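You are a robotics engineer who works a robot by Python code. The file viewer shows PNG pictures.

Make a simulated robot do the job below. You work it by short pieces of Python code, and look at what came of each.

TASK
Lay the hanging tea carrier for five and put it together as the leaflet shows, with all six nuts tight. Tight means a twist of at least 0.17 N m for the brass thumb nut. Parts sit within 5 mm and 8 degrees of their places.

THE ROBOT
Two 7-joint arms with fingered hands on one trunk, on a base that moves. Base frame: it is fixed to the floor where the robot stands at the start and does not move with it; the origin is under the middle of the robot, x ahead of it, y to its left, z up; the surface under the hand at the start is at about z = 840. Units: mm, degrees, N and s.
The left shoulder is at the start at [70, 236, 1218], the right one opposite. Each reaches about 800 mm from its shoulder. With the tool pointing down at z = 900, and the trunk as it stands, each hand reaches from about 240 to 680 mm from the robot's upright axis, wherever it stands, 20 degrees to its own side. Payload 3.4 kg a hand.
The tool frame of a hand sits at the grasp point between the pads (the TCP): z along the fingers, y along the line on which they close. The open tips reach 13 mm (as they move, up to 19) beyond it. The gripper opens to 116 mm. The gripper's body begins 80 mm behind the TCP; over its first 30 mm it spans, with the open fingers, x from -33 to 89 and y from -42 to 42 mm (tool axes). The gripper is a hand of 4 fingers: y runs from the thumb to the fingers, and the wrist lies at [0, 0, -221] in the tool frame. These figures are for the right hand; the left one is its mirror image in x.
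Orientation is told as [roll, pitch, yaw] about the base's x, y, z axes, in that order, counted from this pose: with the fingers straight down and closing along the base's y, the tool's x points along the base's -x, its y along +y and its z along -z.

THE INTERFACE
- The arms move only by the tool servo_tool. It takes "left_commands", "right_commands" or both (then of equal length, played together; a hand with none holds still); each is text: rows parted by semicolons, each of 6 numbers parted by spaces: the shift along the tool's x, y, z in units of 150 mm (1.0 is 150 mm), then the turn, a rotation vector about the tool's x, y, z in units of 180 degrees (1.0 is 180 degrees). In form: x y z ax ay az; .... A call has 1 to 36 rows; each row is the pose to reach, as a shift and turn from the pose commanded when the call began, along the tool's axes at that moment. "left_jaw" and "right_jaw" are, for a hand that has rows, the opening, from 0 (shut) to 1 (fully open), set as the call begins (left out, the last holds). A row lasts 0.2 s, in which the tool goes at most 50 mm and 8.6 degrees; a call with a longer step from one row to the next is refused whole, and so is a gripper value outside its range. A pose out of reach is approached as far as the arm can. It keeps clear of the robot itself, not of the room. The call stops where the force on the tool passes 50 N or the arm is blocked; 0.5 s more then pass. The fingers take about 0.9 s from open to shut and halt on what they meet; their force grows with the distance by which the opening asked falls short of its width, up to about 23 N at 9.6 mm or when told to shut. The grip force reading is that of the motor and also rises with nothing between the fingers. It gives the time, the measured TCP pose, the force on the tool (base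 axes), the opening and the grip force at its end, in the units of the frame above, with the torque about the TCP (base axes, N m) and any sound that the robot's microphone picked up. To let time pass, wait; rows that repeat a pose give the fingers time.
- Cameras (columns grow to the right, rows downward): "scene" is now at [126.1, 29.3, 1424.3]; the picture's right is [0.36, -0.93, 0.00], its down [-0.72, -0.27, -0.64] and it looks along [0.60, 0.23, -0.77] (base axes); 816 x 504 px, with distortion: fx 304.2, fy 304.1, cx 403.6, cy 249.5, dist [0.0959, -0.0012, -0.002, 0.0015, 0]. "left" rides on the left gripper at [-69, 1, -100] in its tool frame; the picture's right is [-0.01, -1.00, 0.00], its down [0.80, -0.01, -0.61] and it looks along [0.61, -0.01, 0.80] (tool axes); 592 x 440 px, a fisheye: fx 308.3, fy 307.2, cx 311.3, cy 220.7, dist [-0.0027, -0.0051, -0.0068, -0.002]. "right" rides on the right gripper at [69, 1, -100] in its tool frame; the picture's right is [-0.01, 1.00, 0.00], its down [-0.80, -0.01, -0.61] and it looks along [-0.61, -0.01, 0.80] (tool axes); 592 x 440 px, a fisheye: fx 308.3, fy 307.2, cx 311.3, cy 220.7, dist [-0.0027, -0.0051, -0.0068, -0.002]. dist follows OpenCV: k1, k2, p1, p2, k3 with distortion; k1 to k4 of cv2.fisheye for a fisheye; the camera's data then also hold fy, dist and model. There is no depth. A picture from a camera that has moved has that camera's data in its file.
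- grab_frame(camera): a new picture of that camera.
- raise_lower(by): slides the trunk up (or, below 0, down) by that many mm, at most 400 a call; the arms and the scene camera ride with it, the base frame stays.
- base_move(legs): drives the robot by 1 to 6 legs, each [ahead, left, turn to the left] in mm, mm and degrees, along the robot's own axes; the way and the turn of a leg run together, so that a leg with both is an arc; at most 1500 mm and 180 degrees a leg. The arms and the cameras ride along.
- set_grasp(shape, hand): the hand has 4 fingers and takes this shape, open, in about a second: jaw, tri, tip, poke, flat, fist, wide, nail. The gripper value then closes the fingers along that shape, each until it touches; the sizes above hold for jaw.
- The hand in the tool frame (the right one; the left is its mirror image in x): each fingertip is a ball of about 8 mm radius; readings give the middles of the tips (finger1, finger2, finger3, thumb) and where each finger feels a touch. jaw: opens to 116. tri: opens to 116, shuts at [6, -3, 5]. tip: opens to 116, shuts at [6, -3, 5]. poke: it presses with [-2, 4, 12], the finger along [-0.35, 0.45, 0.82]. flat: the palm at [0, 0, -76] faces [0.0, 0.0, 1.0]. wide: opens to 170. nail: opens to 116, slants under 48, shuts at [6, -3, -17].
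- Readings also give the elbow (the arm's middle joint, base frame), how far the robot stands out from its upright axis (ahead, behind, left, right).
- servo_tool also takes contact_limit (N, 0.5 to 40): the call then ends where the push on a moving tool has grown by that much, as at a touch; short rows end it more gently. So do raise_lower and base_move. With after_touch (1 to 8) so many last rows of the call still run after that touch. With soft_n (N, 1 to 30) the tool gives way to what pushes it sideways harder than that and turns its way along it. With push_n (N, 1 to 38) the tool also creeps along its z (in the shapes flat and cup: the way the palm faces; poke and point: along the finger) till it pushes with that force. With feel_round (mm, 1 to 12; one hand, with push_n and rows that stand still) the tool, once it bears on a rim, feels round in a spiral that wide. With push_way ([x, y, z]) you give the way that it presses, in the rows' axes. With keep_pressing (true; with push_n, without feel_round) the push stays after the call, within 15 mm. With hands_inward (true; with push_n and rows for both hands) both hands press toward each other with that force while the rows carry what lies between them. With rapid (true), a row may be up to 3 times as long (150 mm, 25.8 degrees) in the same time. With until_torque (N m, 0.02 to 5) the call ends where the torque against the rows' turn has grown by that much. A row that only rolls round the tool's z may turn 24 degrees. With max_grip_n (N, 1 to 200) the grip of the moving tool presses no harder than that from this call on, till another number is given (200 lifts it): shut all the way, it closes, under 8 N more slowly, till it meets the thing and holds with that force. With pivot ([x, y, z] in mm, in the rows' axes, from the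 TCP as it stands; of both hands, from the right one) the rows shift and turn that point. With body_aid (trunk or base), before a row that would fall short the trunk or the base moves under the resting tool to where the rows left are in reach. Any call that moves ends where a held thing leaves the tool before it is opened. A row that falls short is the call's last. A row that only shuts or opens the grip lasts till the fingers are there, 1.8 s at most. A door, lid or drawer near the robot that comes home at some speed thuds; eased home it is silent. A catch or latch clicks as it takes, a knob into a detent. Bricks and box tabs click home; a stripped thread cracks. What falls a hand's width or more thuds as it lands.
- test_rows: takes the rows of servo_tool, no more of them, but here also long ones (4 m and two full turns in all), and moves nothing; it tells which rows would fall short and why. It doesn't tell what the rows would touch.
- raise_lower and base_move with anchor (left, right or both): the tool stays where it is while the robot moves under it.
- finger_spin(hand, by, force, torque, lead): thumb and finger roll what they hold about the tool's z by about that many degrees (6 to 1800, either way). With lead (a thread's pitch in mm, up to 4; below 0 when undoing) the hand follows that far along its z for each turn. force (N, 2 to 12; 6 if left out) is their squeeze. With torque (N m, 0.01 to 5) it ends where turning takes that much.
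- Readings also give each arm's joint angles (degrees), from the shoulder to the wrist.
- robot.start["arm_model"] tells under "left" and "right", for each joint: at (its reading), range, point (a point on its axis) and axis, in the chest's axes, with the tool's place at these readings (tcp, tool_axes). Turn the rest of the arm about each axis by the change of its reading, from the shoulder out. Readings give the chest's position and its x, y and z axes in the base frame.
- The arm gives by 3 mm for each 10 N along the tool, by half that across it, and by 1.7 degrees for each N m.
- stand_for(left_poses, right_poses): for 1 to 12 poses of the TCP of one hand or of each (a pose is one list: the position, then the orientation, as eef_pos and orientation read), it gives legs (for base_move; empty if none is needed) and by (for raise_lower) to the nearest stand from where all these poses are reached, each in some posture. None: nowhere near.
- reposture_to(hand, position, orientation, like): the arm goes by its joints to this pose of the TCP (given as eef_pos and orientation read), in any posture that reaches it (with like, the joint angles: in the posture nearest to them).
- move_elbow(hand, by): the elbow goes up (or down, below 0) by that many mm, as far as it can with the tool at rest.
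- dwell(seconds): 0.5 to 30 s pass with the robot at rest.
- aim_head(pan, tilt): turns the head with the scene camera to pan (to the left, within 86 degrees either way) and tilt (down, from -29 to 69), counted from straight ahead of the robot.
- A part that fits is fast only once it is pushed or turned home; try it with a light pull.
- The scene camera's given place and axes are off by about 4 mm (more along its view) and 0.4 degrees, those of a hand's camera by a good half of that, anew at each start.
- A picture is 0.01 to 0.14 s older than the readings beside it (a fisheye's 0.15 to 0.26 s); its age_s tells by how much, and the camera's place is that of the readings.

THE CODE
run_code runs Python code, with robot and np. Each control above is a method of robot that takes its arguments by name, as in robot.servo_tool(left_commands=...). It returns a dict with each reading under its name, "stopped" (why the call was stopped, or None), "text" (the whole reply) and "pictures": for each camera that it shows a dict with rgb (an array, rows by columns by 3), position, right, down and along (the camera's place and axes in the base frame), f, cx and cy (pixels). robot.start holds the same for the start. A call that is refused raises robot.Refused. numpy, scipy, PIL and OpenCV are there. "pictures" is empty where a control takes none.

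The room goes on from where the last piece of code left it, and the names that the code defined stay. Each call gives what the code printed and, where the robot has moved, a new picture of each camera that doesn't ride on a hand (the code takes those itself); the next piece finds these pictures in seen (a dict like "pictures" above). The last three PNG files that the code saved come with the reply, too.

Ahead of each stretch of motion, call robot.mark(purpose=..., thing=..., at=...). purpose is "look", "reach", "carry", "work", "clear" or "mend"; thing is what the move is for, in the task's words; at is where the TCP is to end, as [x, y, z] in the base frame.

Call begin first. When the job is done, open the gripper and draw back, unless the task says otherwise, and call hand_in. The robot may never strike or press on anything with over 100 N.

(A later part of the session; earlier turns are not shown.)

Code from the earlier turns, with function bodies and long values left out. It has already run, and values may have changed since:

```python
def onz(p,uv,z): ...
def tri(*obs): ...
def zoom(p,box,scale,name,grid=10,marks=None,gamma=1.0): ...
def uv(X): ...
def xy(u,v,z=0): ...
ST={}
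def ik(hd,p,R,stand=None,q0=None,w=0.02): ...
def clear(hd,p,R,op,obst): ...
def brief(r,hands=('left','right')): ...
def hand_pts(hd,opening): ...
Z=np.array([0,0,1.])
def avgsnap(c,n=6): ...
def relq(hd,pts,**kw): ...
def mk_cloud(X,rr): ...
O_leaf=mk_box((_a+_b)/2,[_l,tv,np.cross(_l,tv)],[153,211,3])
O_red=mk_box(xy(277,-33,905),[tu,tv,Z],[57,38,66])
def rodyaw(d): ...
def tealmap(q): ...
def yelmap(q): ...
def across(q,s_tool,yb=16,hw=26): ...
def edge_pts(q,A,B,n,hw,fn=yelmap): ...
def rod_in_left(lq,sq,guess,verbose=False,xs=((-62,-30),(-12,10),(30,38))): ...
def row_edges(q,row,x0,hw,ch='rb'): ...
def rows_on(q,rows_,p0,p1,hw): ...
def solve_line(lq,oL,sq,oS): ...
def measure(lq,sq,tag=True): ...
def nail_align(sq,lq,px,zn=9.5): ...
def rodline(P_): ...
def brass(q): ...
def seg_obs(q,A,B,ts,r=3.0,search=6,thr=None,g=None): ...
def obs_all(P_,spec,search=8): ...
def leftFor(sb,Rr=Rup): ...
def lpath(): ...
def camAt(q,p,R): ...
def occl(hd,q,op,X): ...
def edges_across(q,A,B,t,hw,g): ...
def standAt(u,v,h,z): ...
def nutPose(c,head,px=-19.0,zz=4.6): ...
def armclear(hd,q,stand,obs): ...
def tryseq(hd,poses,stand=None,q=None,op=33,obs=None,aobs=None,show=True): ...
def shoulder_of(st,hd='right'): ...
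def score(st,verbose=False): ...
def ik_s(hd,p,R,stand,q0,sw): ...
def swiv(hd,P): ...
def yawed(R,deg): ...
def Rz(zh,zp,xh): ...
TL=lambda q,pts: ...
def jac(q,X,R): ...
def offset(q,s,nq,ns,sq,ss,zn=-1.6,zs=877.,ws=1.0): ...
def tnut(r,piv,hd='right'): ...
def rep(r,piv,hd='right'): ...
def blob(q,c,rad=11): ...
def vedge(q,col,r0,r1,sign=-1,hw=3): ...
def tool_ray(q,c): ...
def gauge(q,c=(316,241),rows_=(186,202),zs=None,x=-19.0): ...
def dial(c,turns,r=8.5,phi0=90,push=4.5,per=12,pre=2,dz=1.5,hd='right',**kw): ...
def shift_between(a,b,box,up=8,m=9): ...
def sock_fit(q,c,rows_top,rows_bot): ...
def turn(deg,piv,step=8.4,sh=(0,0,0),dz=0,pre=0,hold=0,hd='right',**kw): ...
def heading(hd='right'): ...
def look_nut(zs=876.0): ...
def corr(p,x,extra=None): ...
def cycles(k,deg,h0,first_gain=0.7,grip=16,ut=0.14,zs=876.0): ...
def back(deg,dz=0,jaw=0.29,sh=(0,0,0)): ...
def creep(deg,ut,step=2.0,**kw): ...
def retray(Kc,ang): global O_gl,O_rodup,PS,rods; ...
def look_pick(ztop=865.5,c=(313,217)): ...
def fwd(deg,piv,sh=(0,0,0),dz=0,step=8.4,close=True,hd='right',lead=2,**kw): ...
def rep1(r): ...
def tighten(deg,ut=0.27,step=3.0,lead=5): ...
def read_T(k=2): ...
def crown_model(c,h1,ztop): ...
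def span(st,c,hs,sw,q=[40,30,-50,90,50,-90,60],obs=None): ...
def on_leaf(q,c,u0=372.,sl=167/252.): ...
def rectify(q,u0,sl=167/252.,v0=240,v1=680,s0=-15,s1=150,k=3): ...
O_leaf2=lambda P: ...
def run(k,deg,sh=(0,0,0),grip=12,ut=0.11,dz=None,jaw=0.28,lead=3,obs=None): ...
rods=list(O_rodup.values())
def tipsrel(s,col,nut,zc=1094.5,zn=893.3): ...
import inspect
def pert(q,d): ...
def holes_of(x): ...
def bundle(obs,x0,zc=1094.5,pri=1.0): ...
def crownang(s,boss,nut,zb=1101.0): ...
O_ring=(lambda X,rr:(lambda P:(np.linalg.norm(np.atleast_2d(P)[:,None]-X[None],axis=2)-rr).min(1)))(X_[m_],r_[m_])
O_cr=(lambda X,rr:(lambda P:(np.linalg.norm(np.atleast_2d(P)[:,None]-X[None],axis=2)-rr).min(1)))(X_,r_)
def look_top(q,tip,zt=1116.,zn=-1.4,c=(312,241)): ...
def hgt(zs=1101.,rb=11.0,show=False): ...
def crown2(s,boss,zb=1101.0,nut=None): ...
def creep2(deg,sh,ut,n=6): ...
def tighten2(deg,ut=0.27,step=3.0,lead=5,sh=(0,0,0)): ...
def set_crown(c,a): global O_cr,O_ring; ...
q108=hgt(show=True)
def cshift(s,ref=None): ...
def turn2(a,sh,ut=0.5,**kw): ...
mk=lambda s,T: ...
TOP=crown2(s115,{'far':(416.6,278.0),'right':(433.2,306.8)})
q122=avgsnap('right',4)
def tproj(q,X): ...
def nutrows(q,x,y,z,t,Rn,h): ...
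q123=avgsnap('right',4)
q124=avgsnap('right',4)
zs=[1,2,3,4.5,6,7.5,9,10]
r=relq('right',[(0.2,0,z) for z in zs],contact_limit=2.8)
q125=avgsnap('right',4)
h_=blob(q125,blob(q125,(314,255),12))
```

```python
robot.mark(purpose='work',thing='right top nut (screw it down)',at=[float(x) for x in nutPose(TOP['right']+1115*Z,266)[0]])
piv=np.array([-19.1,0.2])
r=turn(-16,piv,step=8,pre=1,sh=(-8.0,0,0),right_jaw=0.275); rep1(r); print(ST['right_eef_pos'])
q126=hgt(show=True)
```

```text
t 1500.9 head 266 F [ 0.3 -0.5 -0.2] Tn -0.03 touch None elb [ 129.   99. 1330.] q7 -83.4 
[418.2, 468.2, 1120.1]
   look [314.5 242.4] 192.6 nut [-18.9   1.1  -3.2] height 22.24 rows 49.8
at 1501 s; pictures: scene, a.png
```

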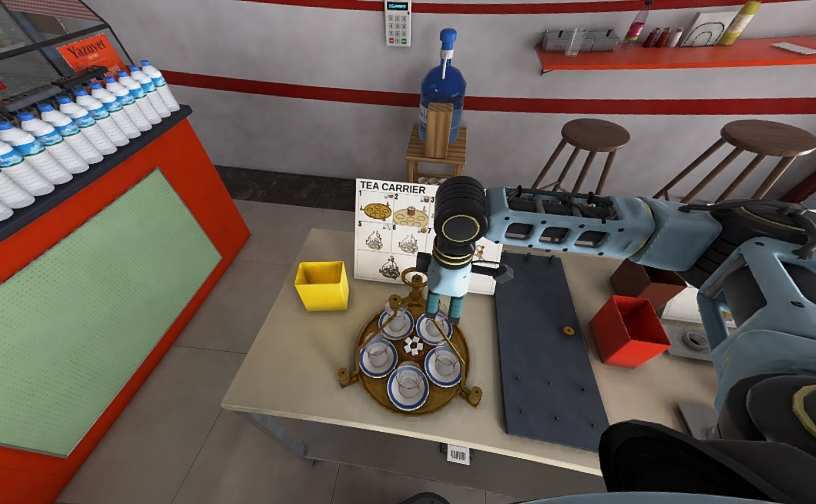

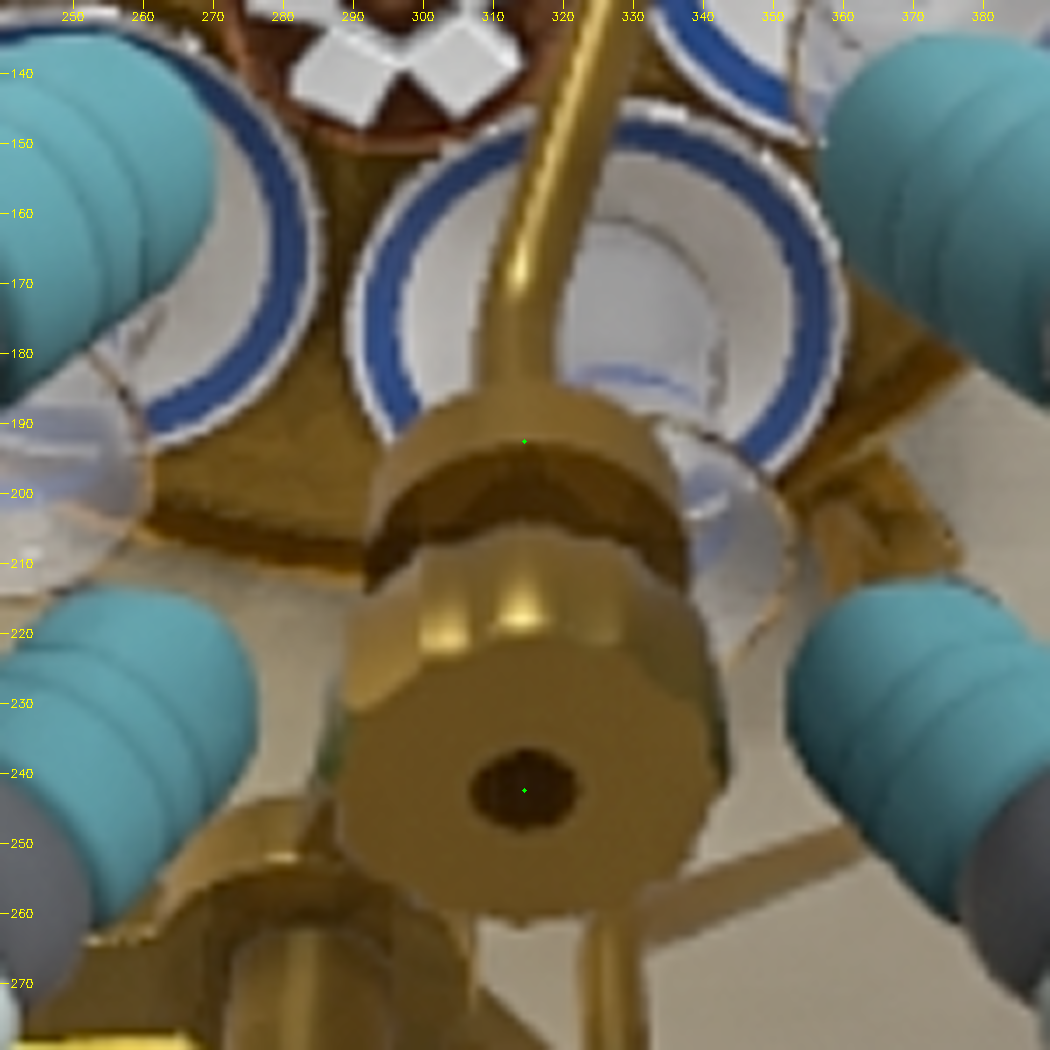

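```python
r=relq('right',[(0,0,-1.5)]*3,right_jaw=0.0,max_grip_n=11); 
r=fwd(82,piv,close=False,push_n=3,max_grip_n=11,right_jaw=0.0,until_torque=0.2); rep1(r); print(ST['right_eef_pos'])
q127=hgt()
r=back(83,dz=-1.2,jaw=0.275); rep1(r); print(ST['right_eef_pos'])
q127=hgt(show=True)
```

```text
t 1504.9 head 184 F [-1.  -0.1 -3. ] Tn 0.04 touch [-18.3   0.    3.8] elb [ 131.  119. 1309.] q7 2.0 
[397.7, 481.4, 1118.9]
   look [314.6 244.7] 196.7 nut [-20.4   1.2  -2.9] height 20.86 rows 48.0
t 1508.0 head 267 F [-0.1  0.2 -0.3] Tn -0.00 touch None elb [ 130.   98. 1325.] q7 -85.1 
[420.2, 467.1, 1118.7]
   look [315.2 242.8] 192.6 nut [-18.    1.4  -4.4] height 22.09 rows 50.2
at 1508 s; pictures: scene, a.png
```

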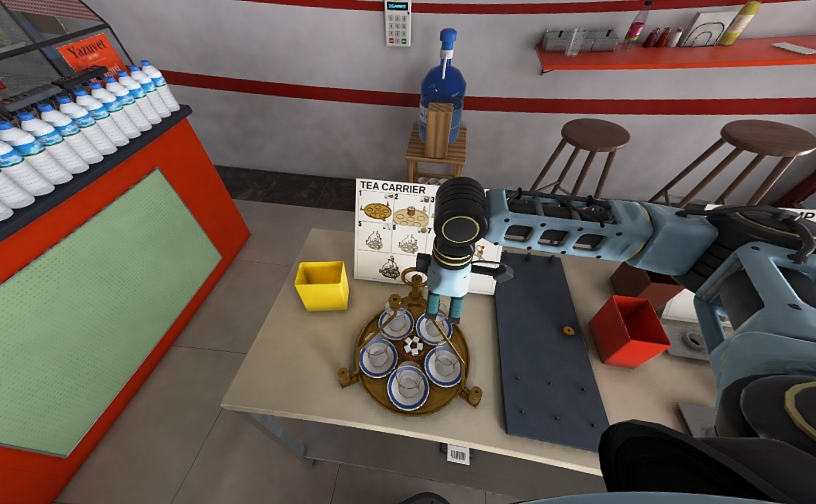

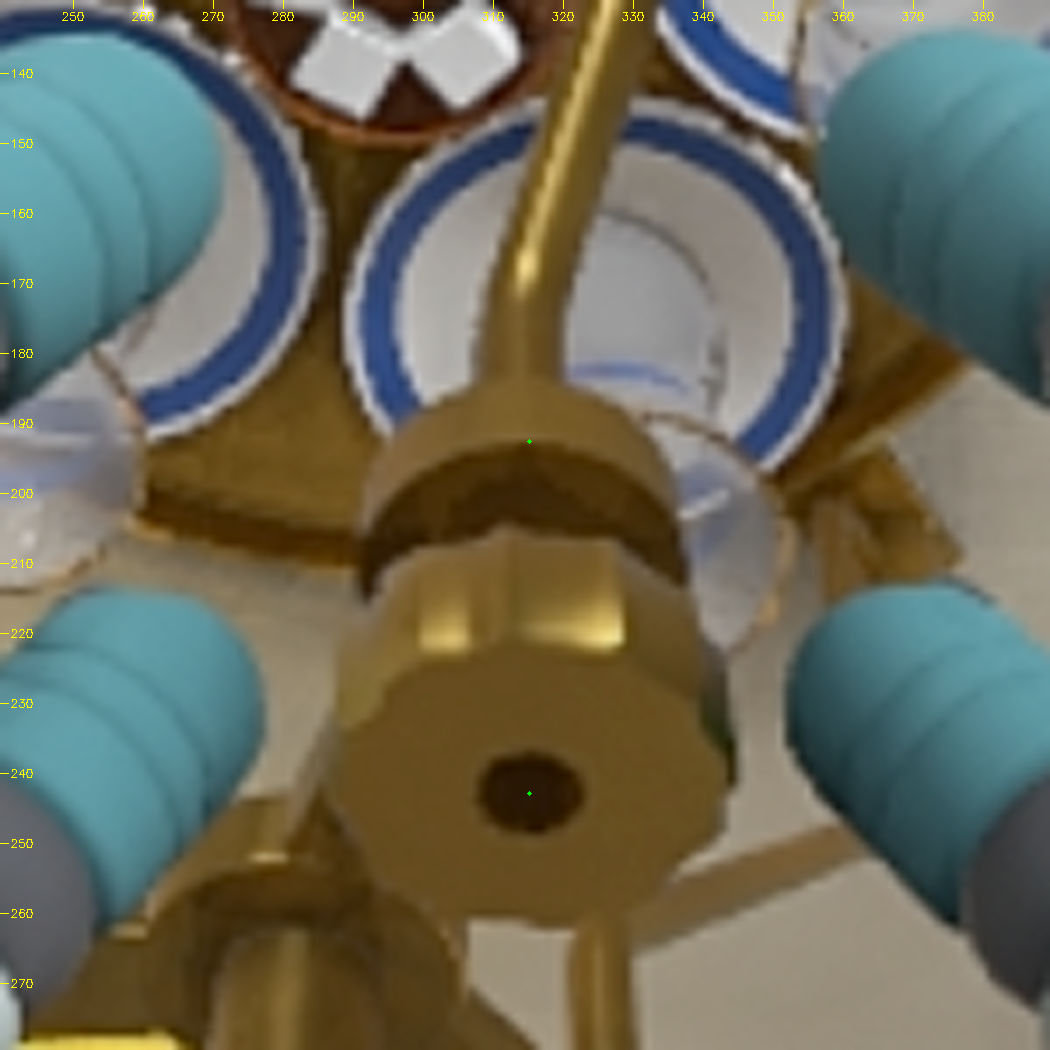

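```python
run(8,83,sh=(0.3,0.2,-1.6),jaw=0.275,lead=3,obs=[O_cr],dz=0.14); print(ST['right_eef_pos'])
q128=hgt(show=True)
```

```text
t 1511.5 head 184 F [-1.3 -1.9  0.2] Tn 0.04 touch [-18.4   0.2   4.8] elb [ 133.  117. 1309.] q7 2.2 
t 1517.5 head 184 F [ 0.2 -1.6  1.2] Tn 0.05 touch [-18.3  -0.6   3.9] elb [ 131.  117. 1309.] q7 2.1 
t 1523.5 head 184 F [-2.4 -0.8 -2.3] Tn 0.03 touch [-17.3   0.9   4.9] elb [ 133.  115. 1310.] q7 2.3 
t 1529.5 head 184 F [ 0.8 -2.9  1.7] Tn 0.04 touch [-18.5   0.6   4.4] elb [ 132.  117. 1310.] q7 1.8 
t 1535.5 head 184 F [ 0.4 -0.   2.2] Tn 0.02 touch [-18.6   0.    4.1] elb [ 134.  116. 1311.] q7 2.3 
t 1541.4 head 184 F [ 0.4 -3.1  1.3] Tn 0.06 touch [-18.6   0.6   4. ] elb [ 132.  118. 1309.] q7 1.8 
t 1547.6 head 184 F [ 1.2 -1.8  3.4] Tn 0.00 touch [-18.2   0.2   3.7] elb [ 134.  115. 1309.] q7 2.1 
t 1553.5 head 184 F [-0.5 -0.5  0.2] Tn 0.02 touch [-18.8   0.1   4.2] elb [ 131.  117. 1309.] q7 1.9 
arm room 119 head 267.0
[418.5, 467.5, 1119.1]
   look [315.8 241. ] 192.7 nut [-18.3   1.7  -2.9] height 21.00 rows 48.3
at 1556 s; pictures: scene, a.png
```

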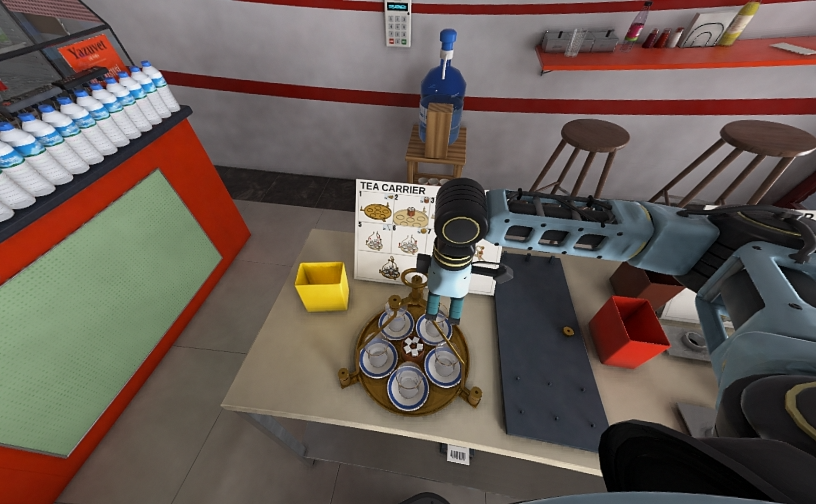

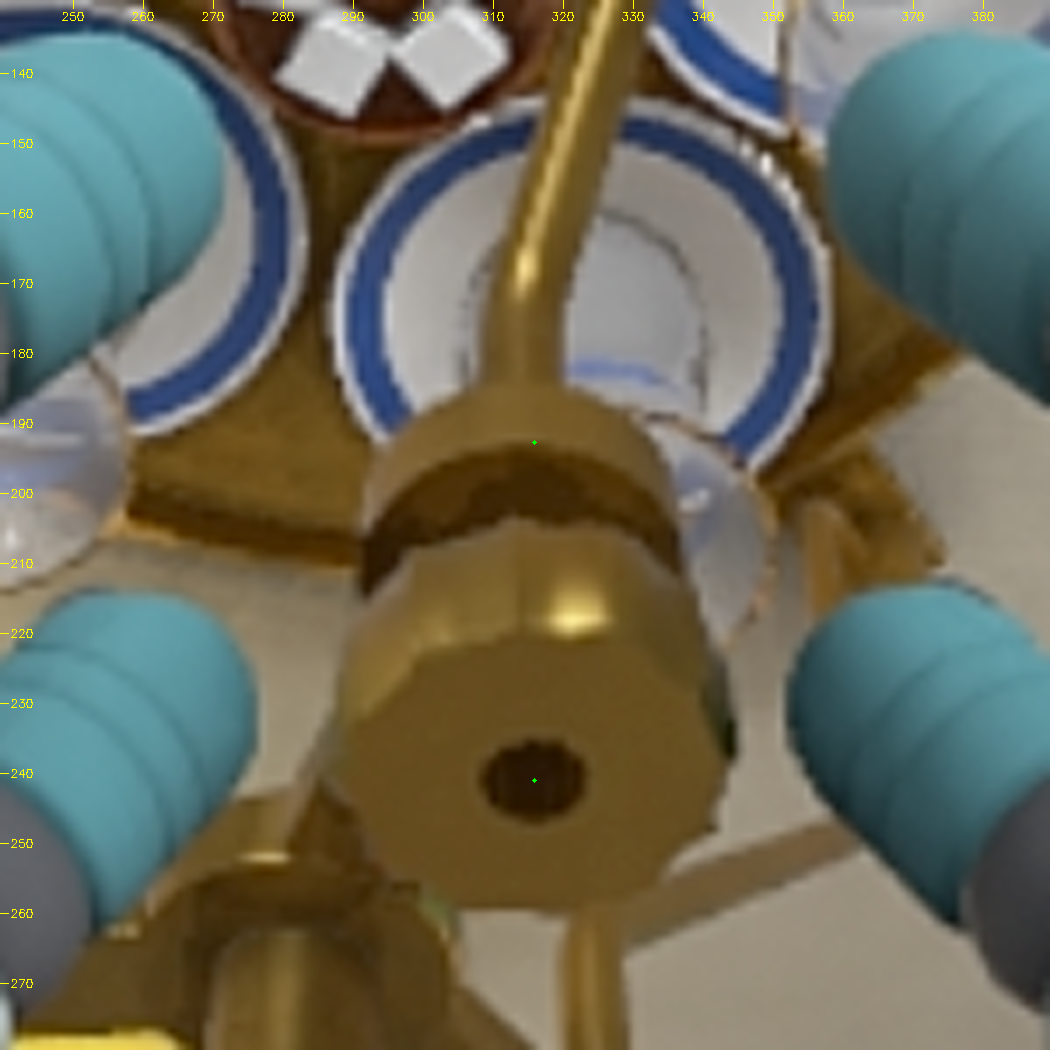

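```python
run(10,83,sh=(0.6,0.1,0),jaw=0.275,lead=3,obs=[O_cr],dz=0.14); print(ST['right_eef_pos'])
q129=hgt(show=True)
```

```text
t 1559.4 head 184 F [-1.  -0.7  2.3] Tn 0.03 touch [-18.7   0.1   4.1] elb [ 135.  118. 1308.] q7 1.8 
t 1565.4 head 184 F [ 0.9 -0.7  2.6] Tn 0.01 touch [-18.5   1.3   4.1] elb [ 133.  116. 1312.] q7 2.0 
t 1571.5 head 184 F [ 1.2 -1.4  1.3] Tn 0.04 touch [-18.4   0.4   3.9] elb [ 134.  114. 1310.] q7 2.1 
t 1577.5 head 184 F [ 0.7 -1.9  1.7] Tn 0.02 touch [-18.4   0.4   4. ] elb [ 133.  117. 1310.] q7 2.1 
t 1583.5 head 184 F [-0.2 -0.9  2. ] Tn 0.04 touch [-18.4  -0.1   4.2] elb [ 131.  113. 1309.] q7 2.0 
t 1589.4 head 184 F [-0.7 -0.1 -0.8] Tn 0.04 touch [-18.4  -0.2   4.3] elb [ 134.  115. 1310.] q7 1.7 
t 1595.4 head 184 F [ 0.3 -0.   1.3] Tn 0.02 touch [-19.2  -0.2   4. ] elb [ 134.  113. 1310.] q7 2.4 
t 1601.3 head 184 F [-0.  -0.8  3. ] Tn 0.02 touch [-18.4   0.4   3.2] elb [ 131.  117. 1311.] q7 1.7 
t 1607.2 head 184 F [-1.3 -1.3 -0.2] Tn 0.01 touch [-18.5   0.    4.2] elb [ 133.  113. 1312.] q7 1.9 
t 1613.2 head 184 F [-0.   1.   1.2] Tn -0.02 touch [-18.5  -0.8   4.6] elb [ 136.  115. 1312.] q7 2.1 
arm room 118 head 266.7
[418.8, 466.7, 1117.9]
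   look [314.5 242.9] 198.2 nut [-20.6   1.2  -1.6] height 18.46 rows 44.6
at 1616 s; pictures: scene, a.png
```

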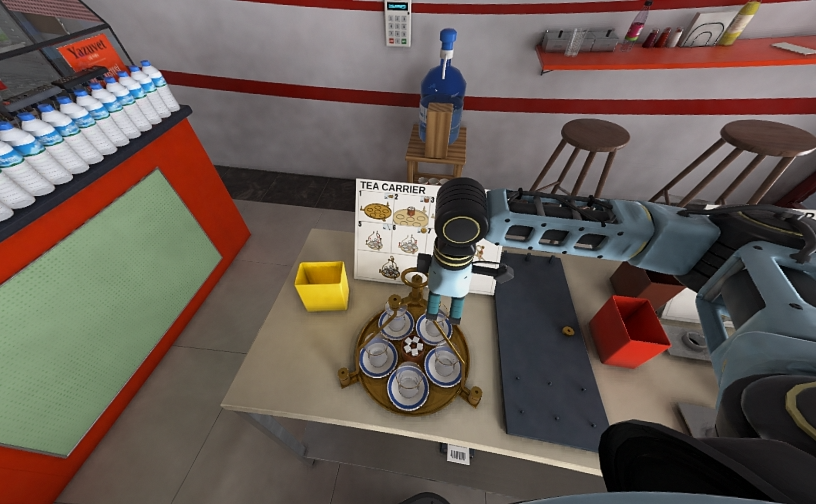

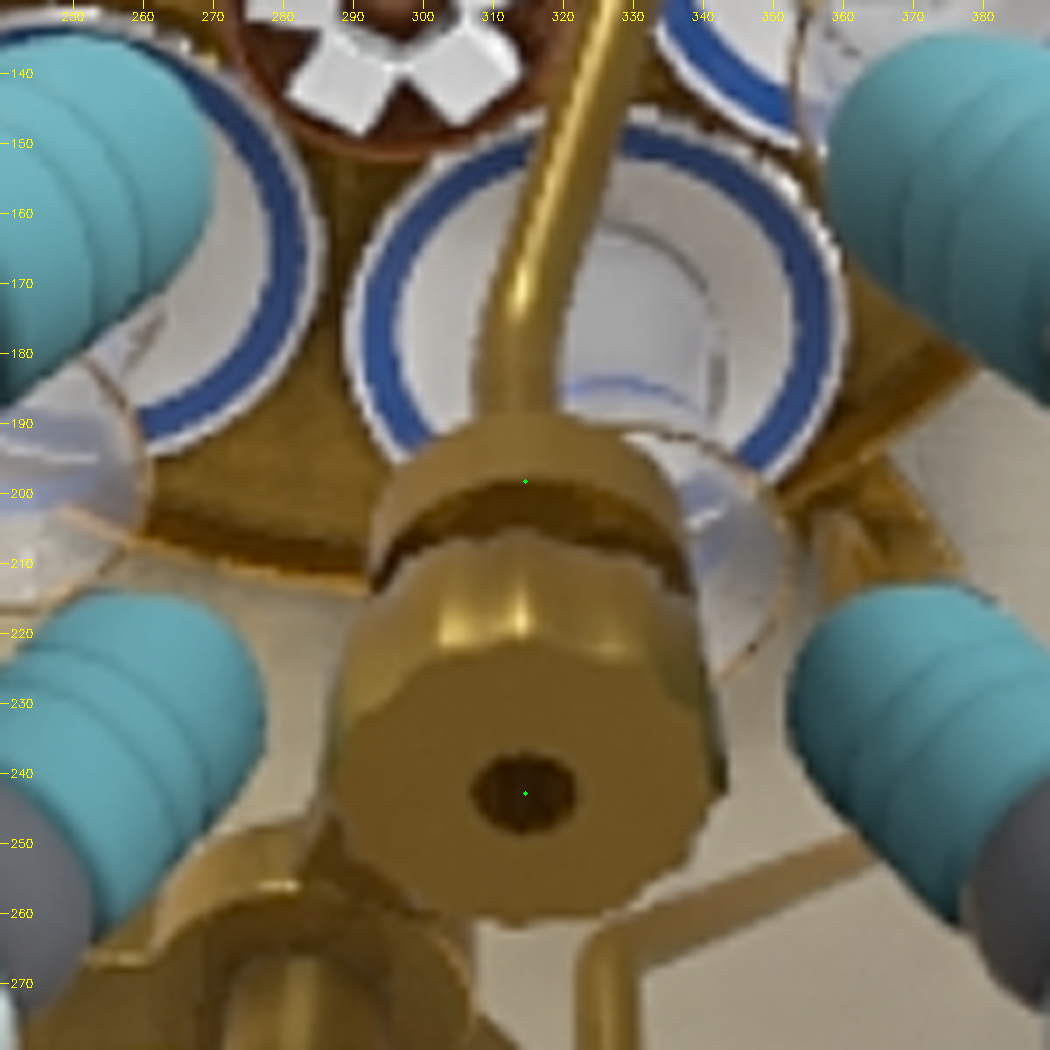

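```python
run(11,83,sh=(-0.2,0,0),jaw=0.275,lead=3,obs=[O_cr],dz=0.14); print(ST['right_eef_pos'],ST.get('right_touch'))
q130=hgt(show=True)
```

```text
t 1619.1 head 184 F [-0.6 -1.4  1.3] Tn 0.05 touch [-18.3  -0.5   3.6] elb [ 132.  116. 1307.] q7 2.1 
t 1625.2 head 184 F [-1.1 -0.9  0.8] Tn -0.00 touch [-18.3   0.6   3.6] elb [ 135.  116. 1310.] q7 2.1 
t 1631.1 head 184 F [-1.  -3.   0.2] Tn 0.04 touch [-18.    0.5   4.3] elb [ 137.  117. 1309.] q7 1.9 
t 1637.0 head 184 F [-0.4 -2.8  0.7] Tn -0.02 touch [-18.2   1.2   4.5] elb [ 132.  113. 1312.] q7 2.4 
t 1643.1 head 184 F [ 1.3 -3.2  2.6] Tn 0.04 touch [-18.6   0.9   4.2] elb [ 132.  115. 1308.] q7 2.3 
t 1649.2 head 184 F [ 1.9 -1.8  1.8] Tn 0.03 touch [-18.5   0.1   4.2] elb [ 135.  114. 1312.] q7 2.2 
t 1655.1 head 184 F [-0.4 -1.8  0.8] Tn 0.05 touch [-18.1  -0.3   3.7] elb [ 131.  114. 1312.] q7 1.9 
t 1661.1 head 184 F [ 0.   0.4 -0.8] Tn -0.04 touch [-18.8   0.3   3.8] elb [ 135.  116. 1313.] q7 2.1 
t 1667.2 head 184 F [-0.4 -0.9  1.5] Tn 0.08 touch [-18.    0.3   4.2] elb [ 131.  115. 1308.] q7 1.8 
t 1672.9 head 204 F [ 0.2 -0.3 -1.1] Tn 0.03 touch [-18.2   0.2   4.2] elb [ 129.  109. 1315.] q7 -18.6 ['stopped in row 12 (right hand): the torque grew by the amount asked; the commanded pose is now the measured one']
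STOP
[400.8, 475.5, 1118.2] [None, [-18.4, 11.9, 4.7], [-18.0, -11.4, 3.6], None]
   look [315.5 241.7] 198.5 nut [-20.9   1.6  -0.4] height 17.59 rows 43.2
at 1673 s; pictures: scene, a.png
```

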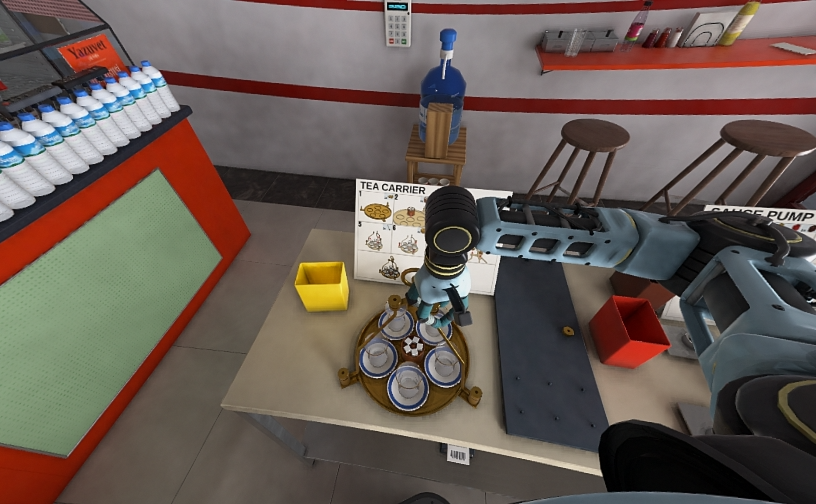

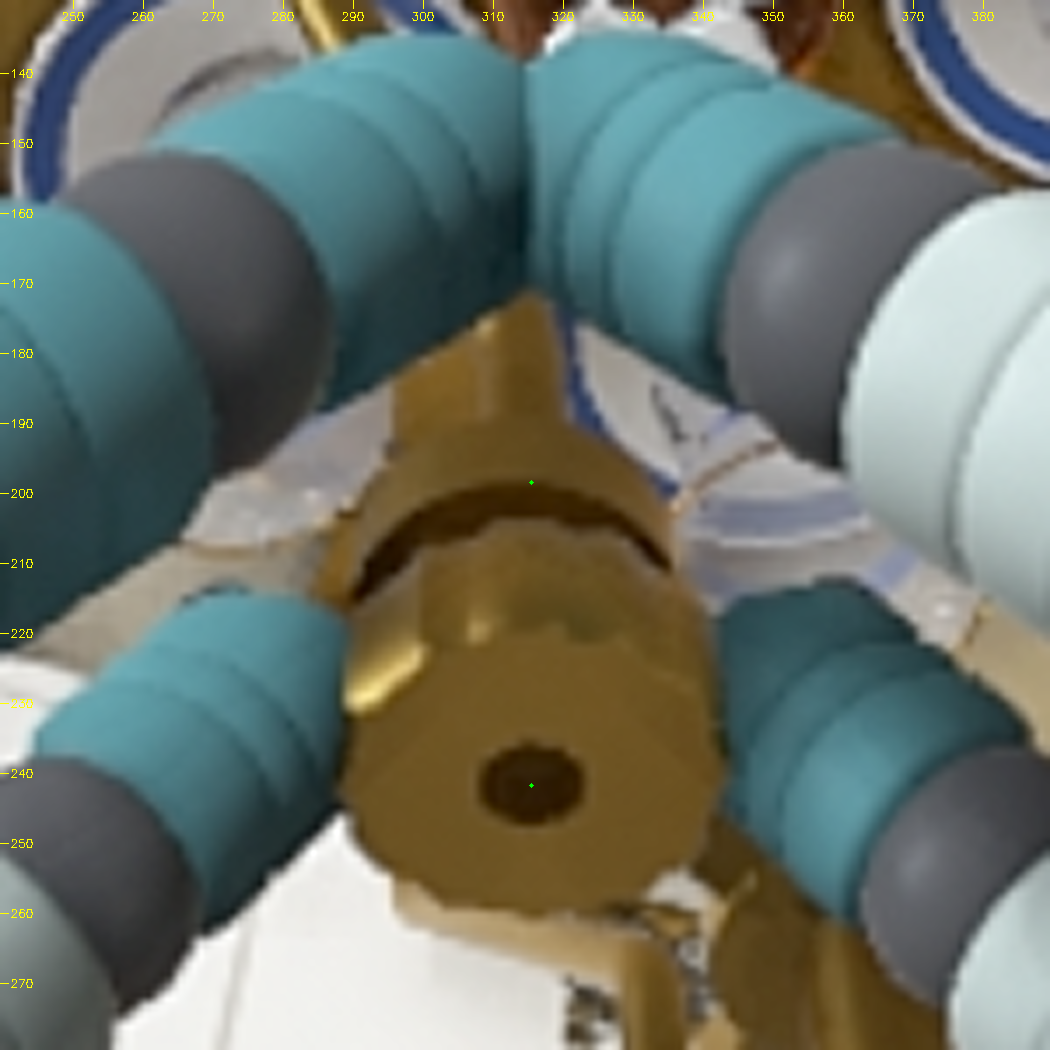

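```python
r=back(62,jaw=0.275,sh=(-0.3,0.2,0))
r=tighten2(76,ut=0.28); print(heading(),ST['right_touch']); read_T(1)
q131=hgt(show=True)
```

```text
t 1685.4 head 195 F [-1.  -1.8 -0.5] Tn 0.21 touch [-18.4   0.8   3.6] elb [ 131.  113. 1308.] q7 -9.4 ['stopped in row 31 (right hand): the torque grew by the amount asked; the commanded pose is now the measured one']
194.79999999999998 [None, [-18.7, 13.2, 3.5], [-18.0, -11.5, 3.8], None]
torque [0.215, 0.234]
   look [316.7 240.9] 198.3 nut [-20.6   2.1  -0.2] height 17.11 rows 42.6
at 1686 s; pictures: scene, a.png
```

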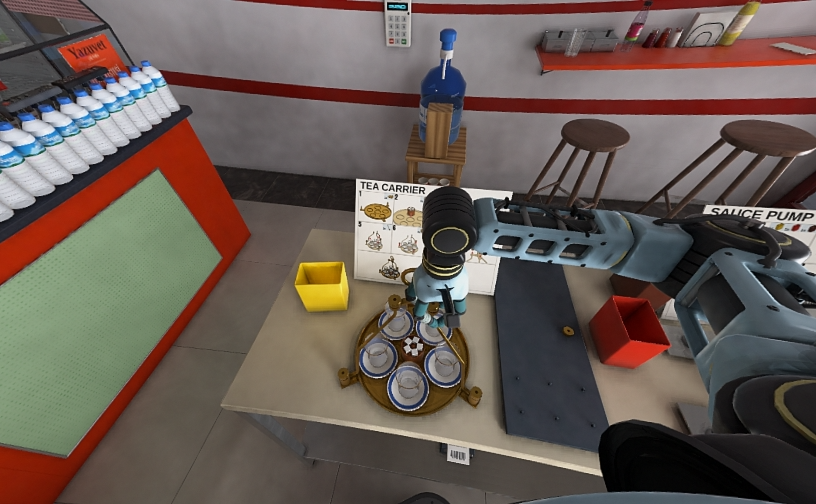

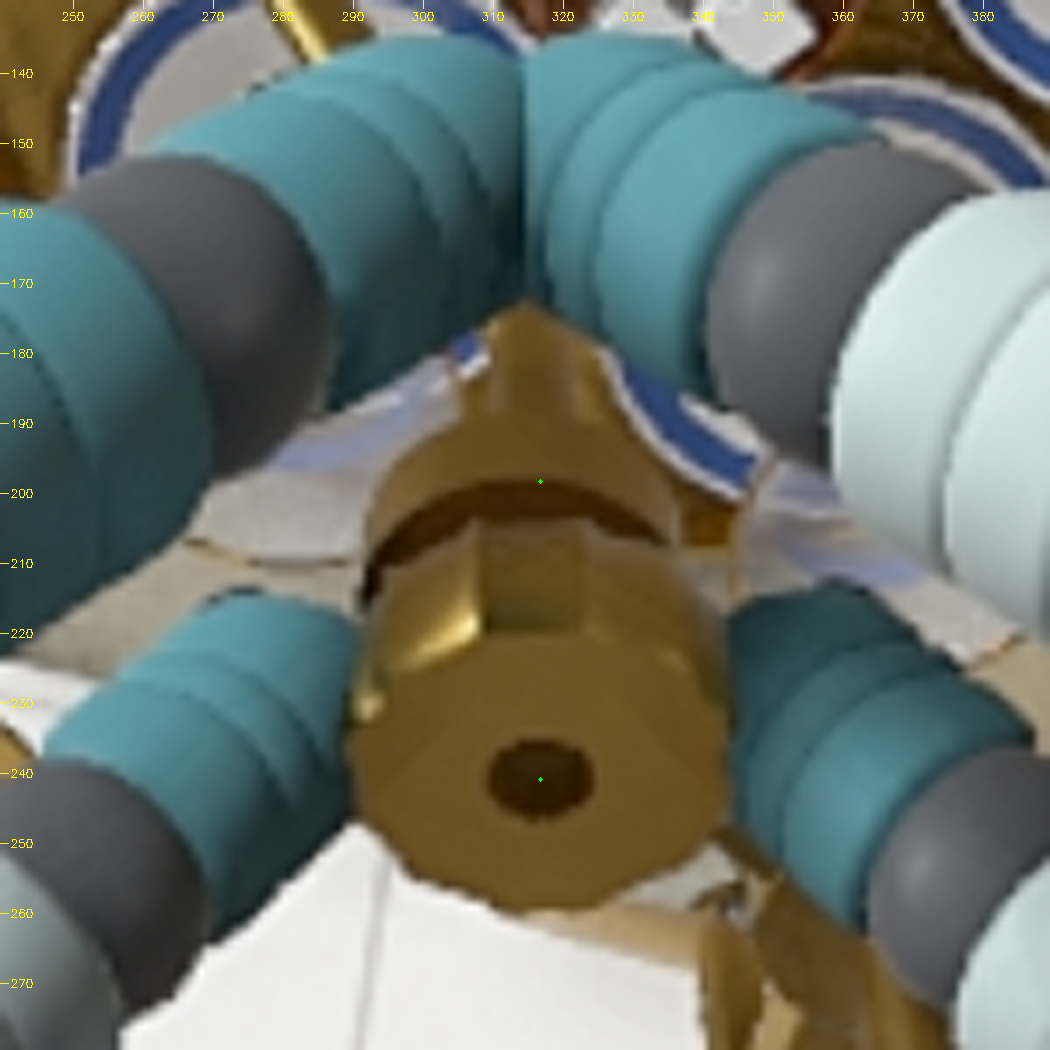

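```python
r=creep(10,0.16); rep1(r); print(ST['right_touch']); read_T(1)
q132=hgt(show=True)
```

```text
t 1689.7 head 190 F [-1.  -1.5 -1.4] Tn 0.31 touch [-19.1   1.    4. ] elb [ 131.  110. 1311.] q7 -4.2 ['stopped in row 4 (right hand): the torque grew by the amount asked; the commanded pose is now the measured one']
[None, [-19.8, 13.1, 4.1], [-18.4, -11.2, 4.0], None]
torque [0.308, 0.278]
   look [316.7 240.9] 198.2 nut [-19.8   2.1  -1.1] height 16.86 rows 42.6
at 1691 s; pictures: scene, a.png
```

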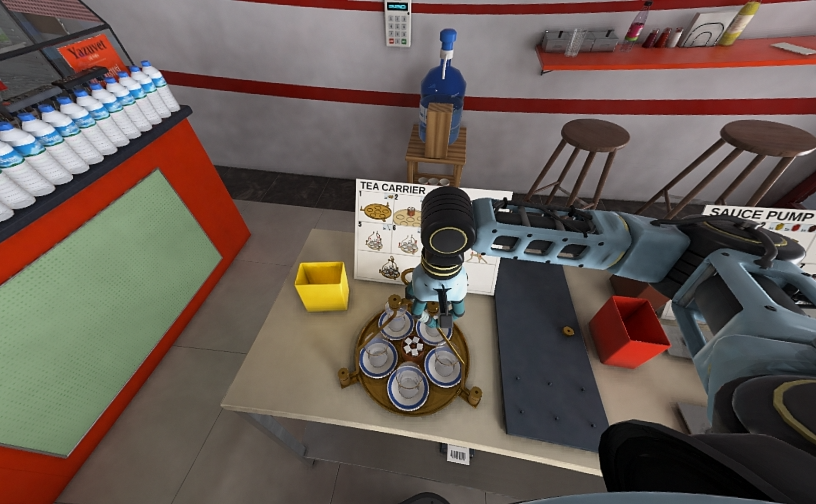

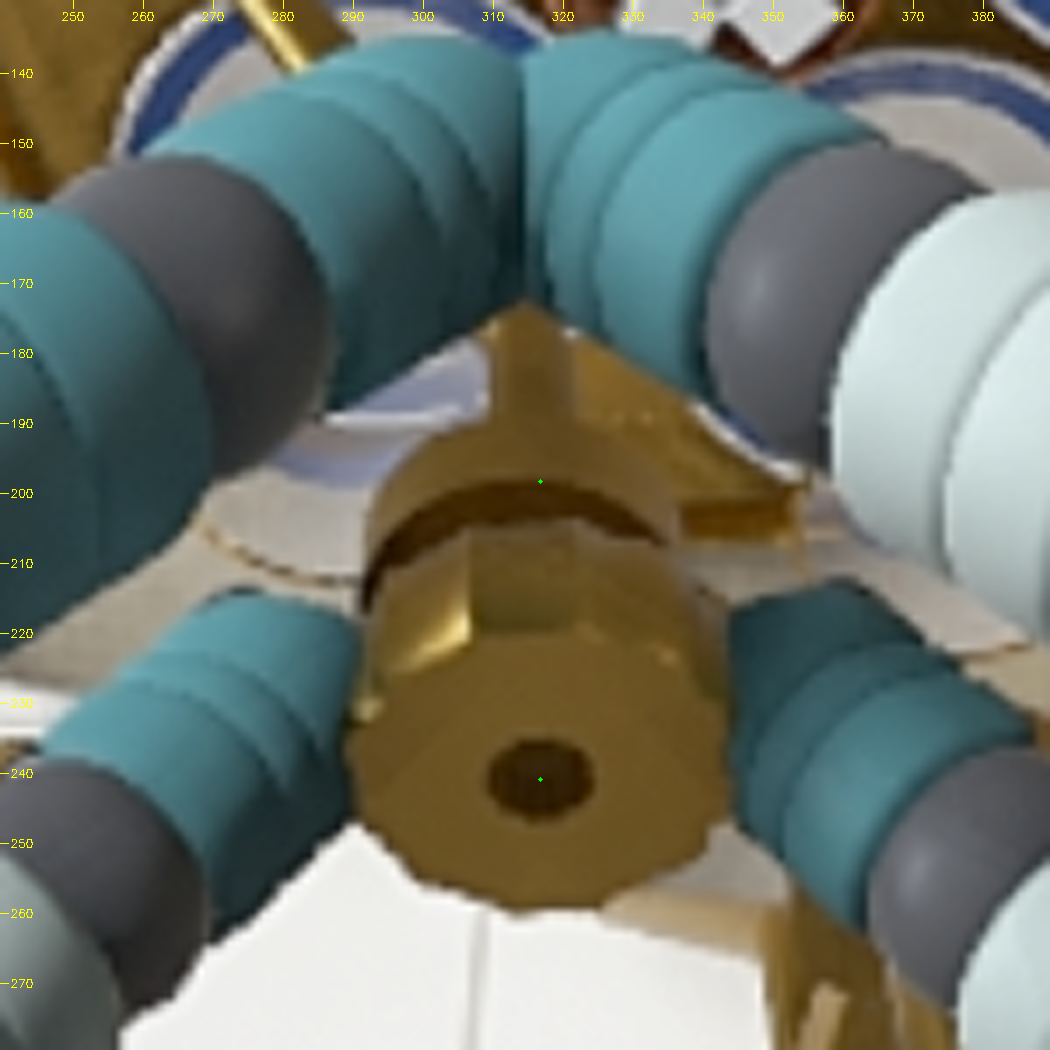

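```python
for h in (240,220,200,180,160,140,120):
    p_,R_=nutPose(np.array(xy(284.5,70.7,860)),h,px=19); q_,e=ik('right',p_,R_,None,[48,70,-90,80,70,-45,-75+200-h]); print(h,np.round(clear('right',p_,R_,35,[O_leaf,O_red])),np.round(q_),round(e,1),armclear('right',q_,None,[O_red]+rods)[0])
q=ST['right_joint angles']
O_nuts=mk_cloud([TOP[k]+z*Z for k in('left','right') for z in(1106,1112)],13)
for z in (1143,1128,1116,1112):
  print('z',z)
  for h in (220,214,200,180,160,146,140):
    q=tryseq('right',[nutPose(TOP['far']+z*Z,h,px=19)],q=q,op=32,obs=[O_ring,O_nuts,O_leaf2],aobs=[O_ring])
```

```text
240 [149.   0.] [  40.   69.  -85.   63.   94.  -45. -130.] 0.0 [96, 333, 375, 289]
220 [141.  13.] [  40.   68.  -84.   61.   95.  -46. -112.] 0.0 [93, 338, 379, 294]
200 [134.   9.] [ 40.  68. -83.  59.  96. -46. -94.] 0.0 [90, 343, 384, 300]
180 [134.   6.] [ 39.  67. -83.  57.  97. -46. -76.] 0.0 [87, 349, 388, 304]
160 [144.  -4.] [ 39.  68. -82.  57.  98. -46. -57.] 0.0 [84, 355, 393, 309]
140 [147.  -7.] [ 38.  69. -83.  57.  99. -46. -38.] 0.0 [81, 359, 397, 312]
120 [154.  -3.] [ 38.  70. -83.  59.  99. -45. -18.] 0.0 [80, 363, 400, 313]
z 1143
[ 227.  473. 1148.] [  70   41  -69   98   76 -100  -48] 0.0 hand [6, 39, 249] arm [137] elb [ 155.  180. 1325.]
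[ 228.  472. 1148.] [  70   41  -68   98   76 -100  -43] 0.0 hand [10, 40, 249] arm [137] elb [ 155.  179. 1324.]
[ 231.  468. 1148.] [  69   41  -67   98   75 -100  -29] 0.0 hand [19, 44, 249] arm [138] elb [ 154.  176. 1322.]
[ 232.  461. 1148.] [  67   42  -66   99   75 -101  -10] 0.0 hand [30, 50, 254] arm [139] elb [ 152.  171. 1319.]
[ 231.  455. 1148.] [  66   43  -64  100   74 -102   10] 0.0 hand [18, 43, 249] arm [140] elb [ 150.  165. 1316.]
[ 228.  451. 1148.] [  65   44  -63  101   74 -102   24] 0.0 hand [9, 40, 249] arm [140] elb [ 149.  162. 1313.]
[ 227.  449. 1148.] [  64   44  -62  102   74 -102   30] 0.0 hand [5, 38, 249] arm [140] elb [ 148.  160. 1312.]
z 1128
[ 227.  473. 1133.] [ 68  41 -69  97  75 -98 -49] 0.0 hand [3, 32, 241] arm [124] elb [ 154.  180. 1319.]
[ 228.  472. 1133.] [ 68  41 -69  97  74 -98 -43] 0.0 hand [8, 34, 241] arm [125] elb [ 153.  179. 1318.]
[ 231.  468. 1133.] [ 67  41 -68  98  74 -99 -30] 0.0 hand [19, 39, 242] arm [125] elb [ 152.  176. 1316.]
[ 232.  461. 1133.] [ 66  42 -66  99  73 -99 -10] 0.0 hand [30, 45, 247] arm [126] elb [ 150.  170. 1313.]
[ 231.  455. 1133.] [  64   43  -64  100   73 -100    9] 0.0 hand [16, 37, 242] arm [127] elb [ 148.  165. 1309.]
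[ 228.  451. 1133.] [  63   44  -63  101   72 -101   23] 0.0 hand [6, 33, 241] arm [127] elb [ 147.  161. 1307.]
[ 227.  449. 1133.] [  63   44  -63  102   72 -101   30] 0.0 hand [1, 32, 241] arm [127] elb [ 146.  159. 1306.]
z 1116
[ 227.  473. 1121.] [ 67  41 -70  97  73 -97 -49] 0.0 hand [2, 27, 235] arm [114] elb [ 152.  179. 1314.]
[ 228.  472. 1121.] [ 67  41 -69  97  73 -97 -43] 0.0 hand [7, 29, 234] arm [114] elb [ 152.  178. 1313.]
[ 231.  468. 1121.] [ 66  41 -68  97  73 -97 -30] 0.0 hand [17, 35, 235] arm [115] elb [ 151.  175. 1311.]
[ 232.  461. 1121.] [ 64  42 -66  98  72 -98 -11] 0.0 hand [26, 43, 240] arm [116] elb [ 149.  170. 1308.]
[ 231.  455. 1121.] [ 63  43 -65 100  72 -99   9] 0.0 hand [15, 34, 235] arm [116] elb [ 146.  164. 1304.]
[ 228.  451. 1121.] [ 62  44 -63 101  71 -99  23] 0.0 hand [4, 28, 234] arm [116] elb [ 145.  160. 1301.]
[ 227.  449. 1121.] [  61   44  -63  101   71 -100   29] 0.0 hand [0, 26, 235] arm [116] elb [ 144.  159. 1300.]
z 1112
[ 227.  473. 1117.] [ 67  40 -70  97  73 -97 -49] 0.0 hand [2, 26, 233] arm [110] elb [ 152.  179. 1312.]
[ 228.  472. 1117.] [ 66  41 -69  97  73 -97 -44] 0.0 hand [7, 28, 232] arm [110] elb [ 151.  178. 1311.]
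[ 231.  468. 1117.] [ 65  41 -68  97  72 -97 -30] 0.0 hand [17, 34, 233] arm [111] elb [ 150.  175. 1309.]
[ 232.  461. 1117.] [ 64  42 -66  98  72 -98 -11] 0.0 hand [23, 42, 238] arm [112] elb [ 148.  170. 1305.]
[ 231.  455. 1117.] [ 62  43 -64  99  71 -99   9] 0.0 hand [15, 32, 233] arm [113] elb [ 145.  164. 1301.]
[ 228.  451. 1117.] [ 61  43 -63 101  70 -99  23] 0.0 hand [4, 26, 232] arm [113] elb [ 144.  161. 1298.]
[ 227.  449. 1117.] [  60   44  -62  101   70 -100   29] 0.0 hand [0, 24, 233] arm [113] elb [ 143.  159. 1297.]
at 1691 s; pictures: none, as the robot has not moved
```

```python
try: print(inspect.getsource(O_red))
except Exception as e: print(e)
print(O_red.__closure__ and [c.cell_contents for c in O_red.__closure__])
s132=avgsnap('scene',4)
zoom(s132,(550,280,690,380),7,'a.png',gamma=0.7)
zoom(q108,(0,190,130,330),7,'b.png',gamma=0.7)
```

```text
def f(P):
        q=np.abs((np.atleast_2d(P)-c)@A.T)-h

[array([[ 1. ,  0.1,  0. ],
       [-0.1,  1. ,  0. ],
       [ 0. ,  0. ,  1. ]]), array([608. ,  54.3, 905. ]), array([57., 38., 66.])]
at 1693 s; pictures: a.png, b.png
```

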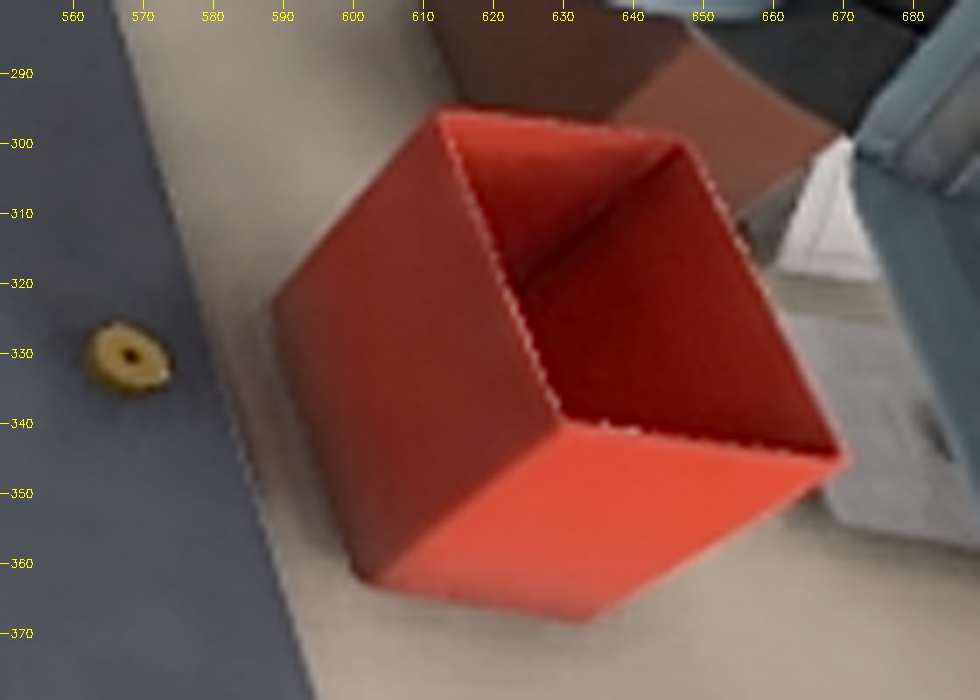

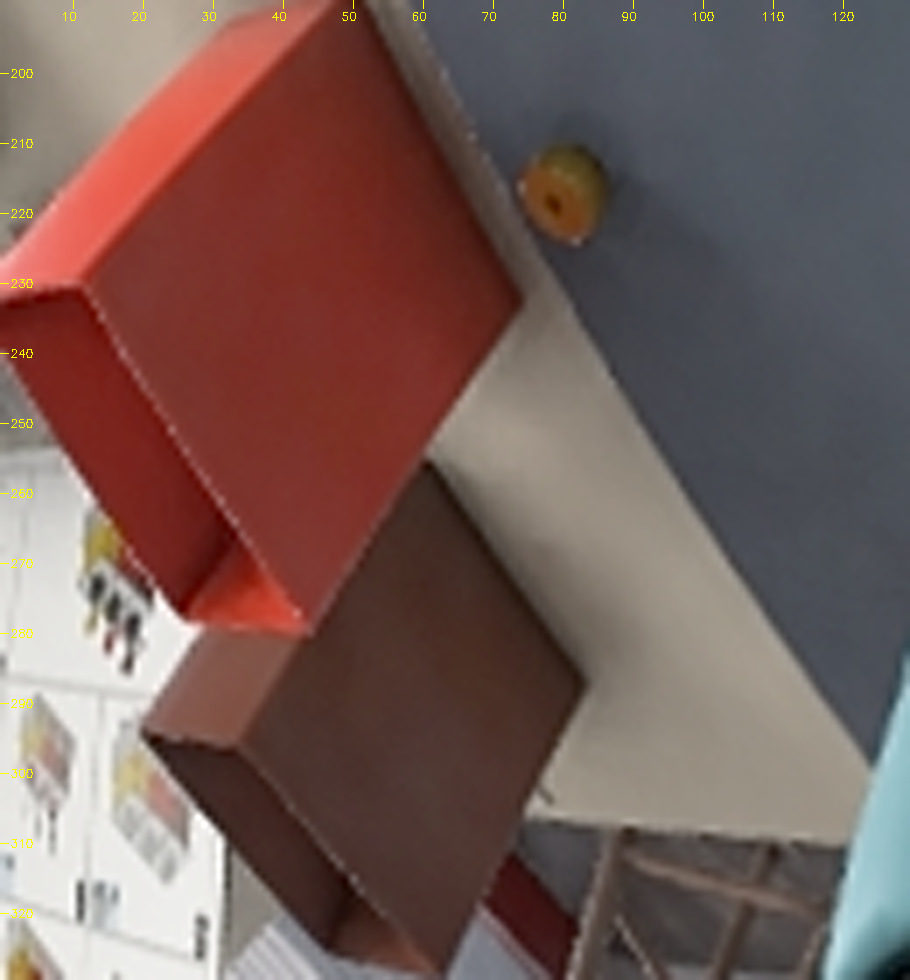

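```python
for nm,a,b in (('top near',(629.7,339.5),(11.5,230.5)),('top far',(612.2,295),(44,280)),('bottom far',(588.5,322.5),(74,232.5)),('nut',(568,330.2),(78.3,218.3))):
    X,res=tri((s132,a),(q108,b)); print(nm,np.round(uv(X),1),res)
print('on z',np.round(uv(onz(s132,(588.5,322.5),840)),1),np.round(uv(onz(s132,(601,362.5),840)),1),np.round(uv(onz(s132,(629.7,339.5),968)),1),np.round(uv(onz(s132,(612.2,295),968)),1),np.round(uv(onz(s132,(568,330.2),865.3)),1))
print(np.round(uv(np.array([608,54.3,905.])),1))
for h in (230,225,220,215,210,200,100,90,80,60,40,20,0):
    p_,R_=nutPose(np.array(xy(284.5,70.7,860)),h,px=19); H=hand_pts('right',33); P=p_+H[:,:3]@R_.T; d=O_red(P)-H[:,3]; i=d.argmin(); print(h,round(d[i],1),np.round(H[i]),np.round(uv(P[i])))
```

```text
top near [221.3   4.3 969.7] [0.4 0.4]
top far [334.2   3.4 969.2] [0.3 0.3]
bottom far [329.6   2.9 842.1] [0.8 0.8]
nut [281.3  72.9 868.8] [0.8 0.8]
on z [332.    1.5 840. ] [223.9   2.  840. ] [221.8   3.2 968. ] [334.8   2.6 968. ] [284.4  71.  865.3]
[277. -33. 905.]
230 6.1 [  76.    0. -108.   16.] [248.  27. 973.]
225 9.4 [  76.    0. -108.   16.] [244.  30. 973.]
220 13.1 [  76.    0. -108.   16.] [241.  34. 973.]
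215 15.3 [ 19. -46. -40.  12.] [311.  33. 905.]
210 13.1 [ 19. -46. -40.  12.] [308.  31. 905.]
200 9.7 [ 19. -46. -40.  12.] [300.  27. 905.]
100 -2.4 [-38.   0. -85.  12.] [294.  15. 950.]
90 -3.3 [-38.   0. -85.  12.] [284.  14. 950.]
80 -2.4 [-38.   0. -85.  12.] [275.  15. 950.]
60 -2.8 [-19.  46. -40.  12.] [306.  15. 905.]
40 -6.7 [-19.  46. -40.  12.] [285.  11. 905.]
20 -3.3 [-19.  46. -40.  12.] [265.  14. 905.]
0 6.9 [ 19.  46. -40.  12.] [285.  24. 905.]
at 1693 s; pictures: none, as the robot has not moved
```

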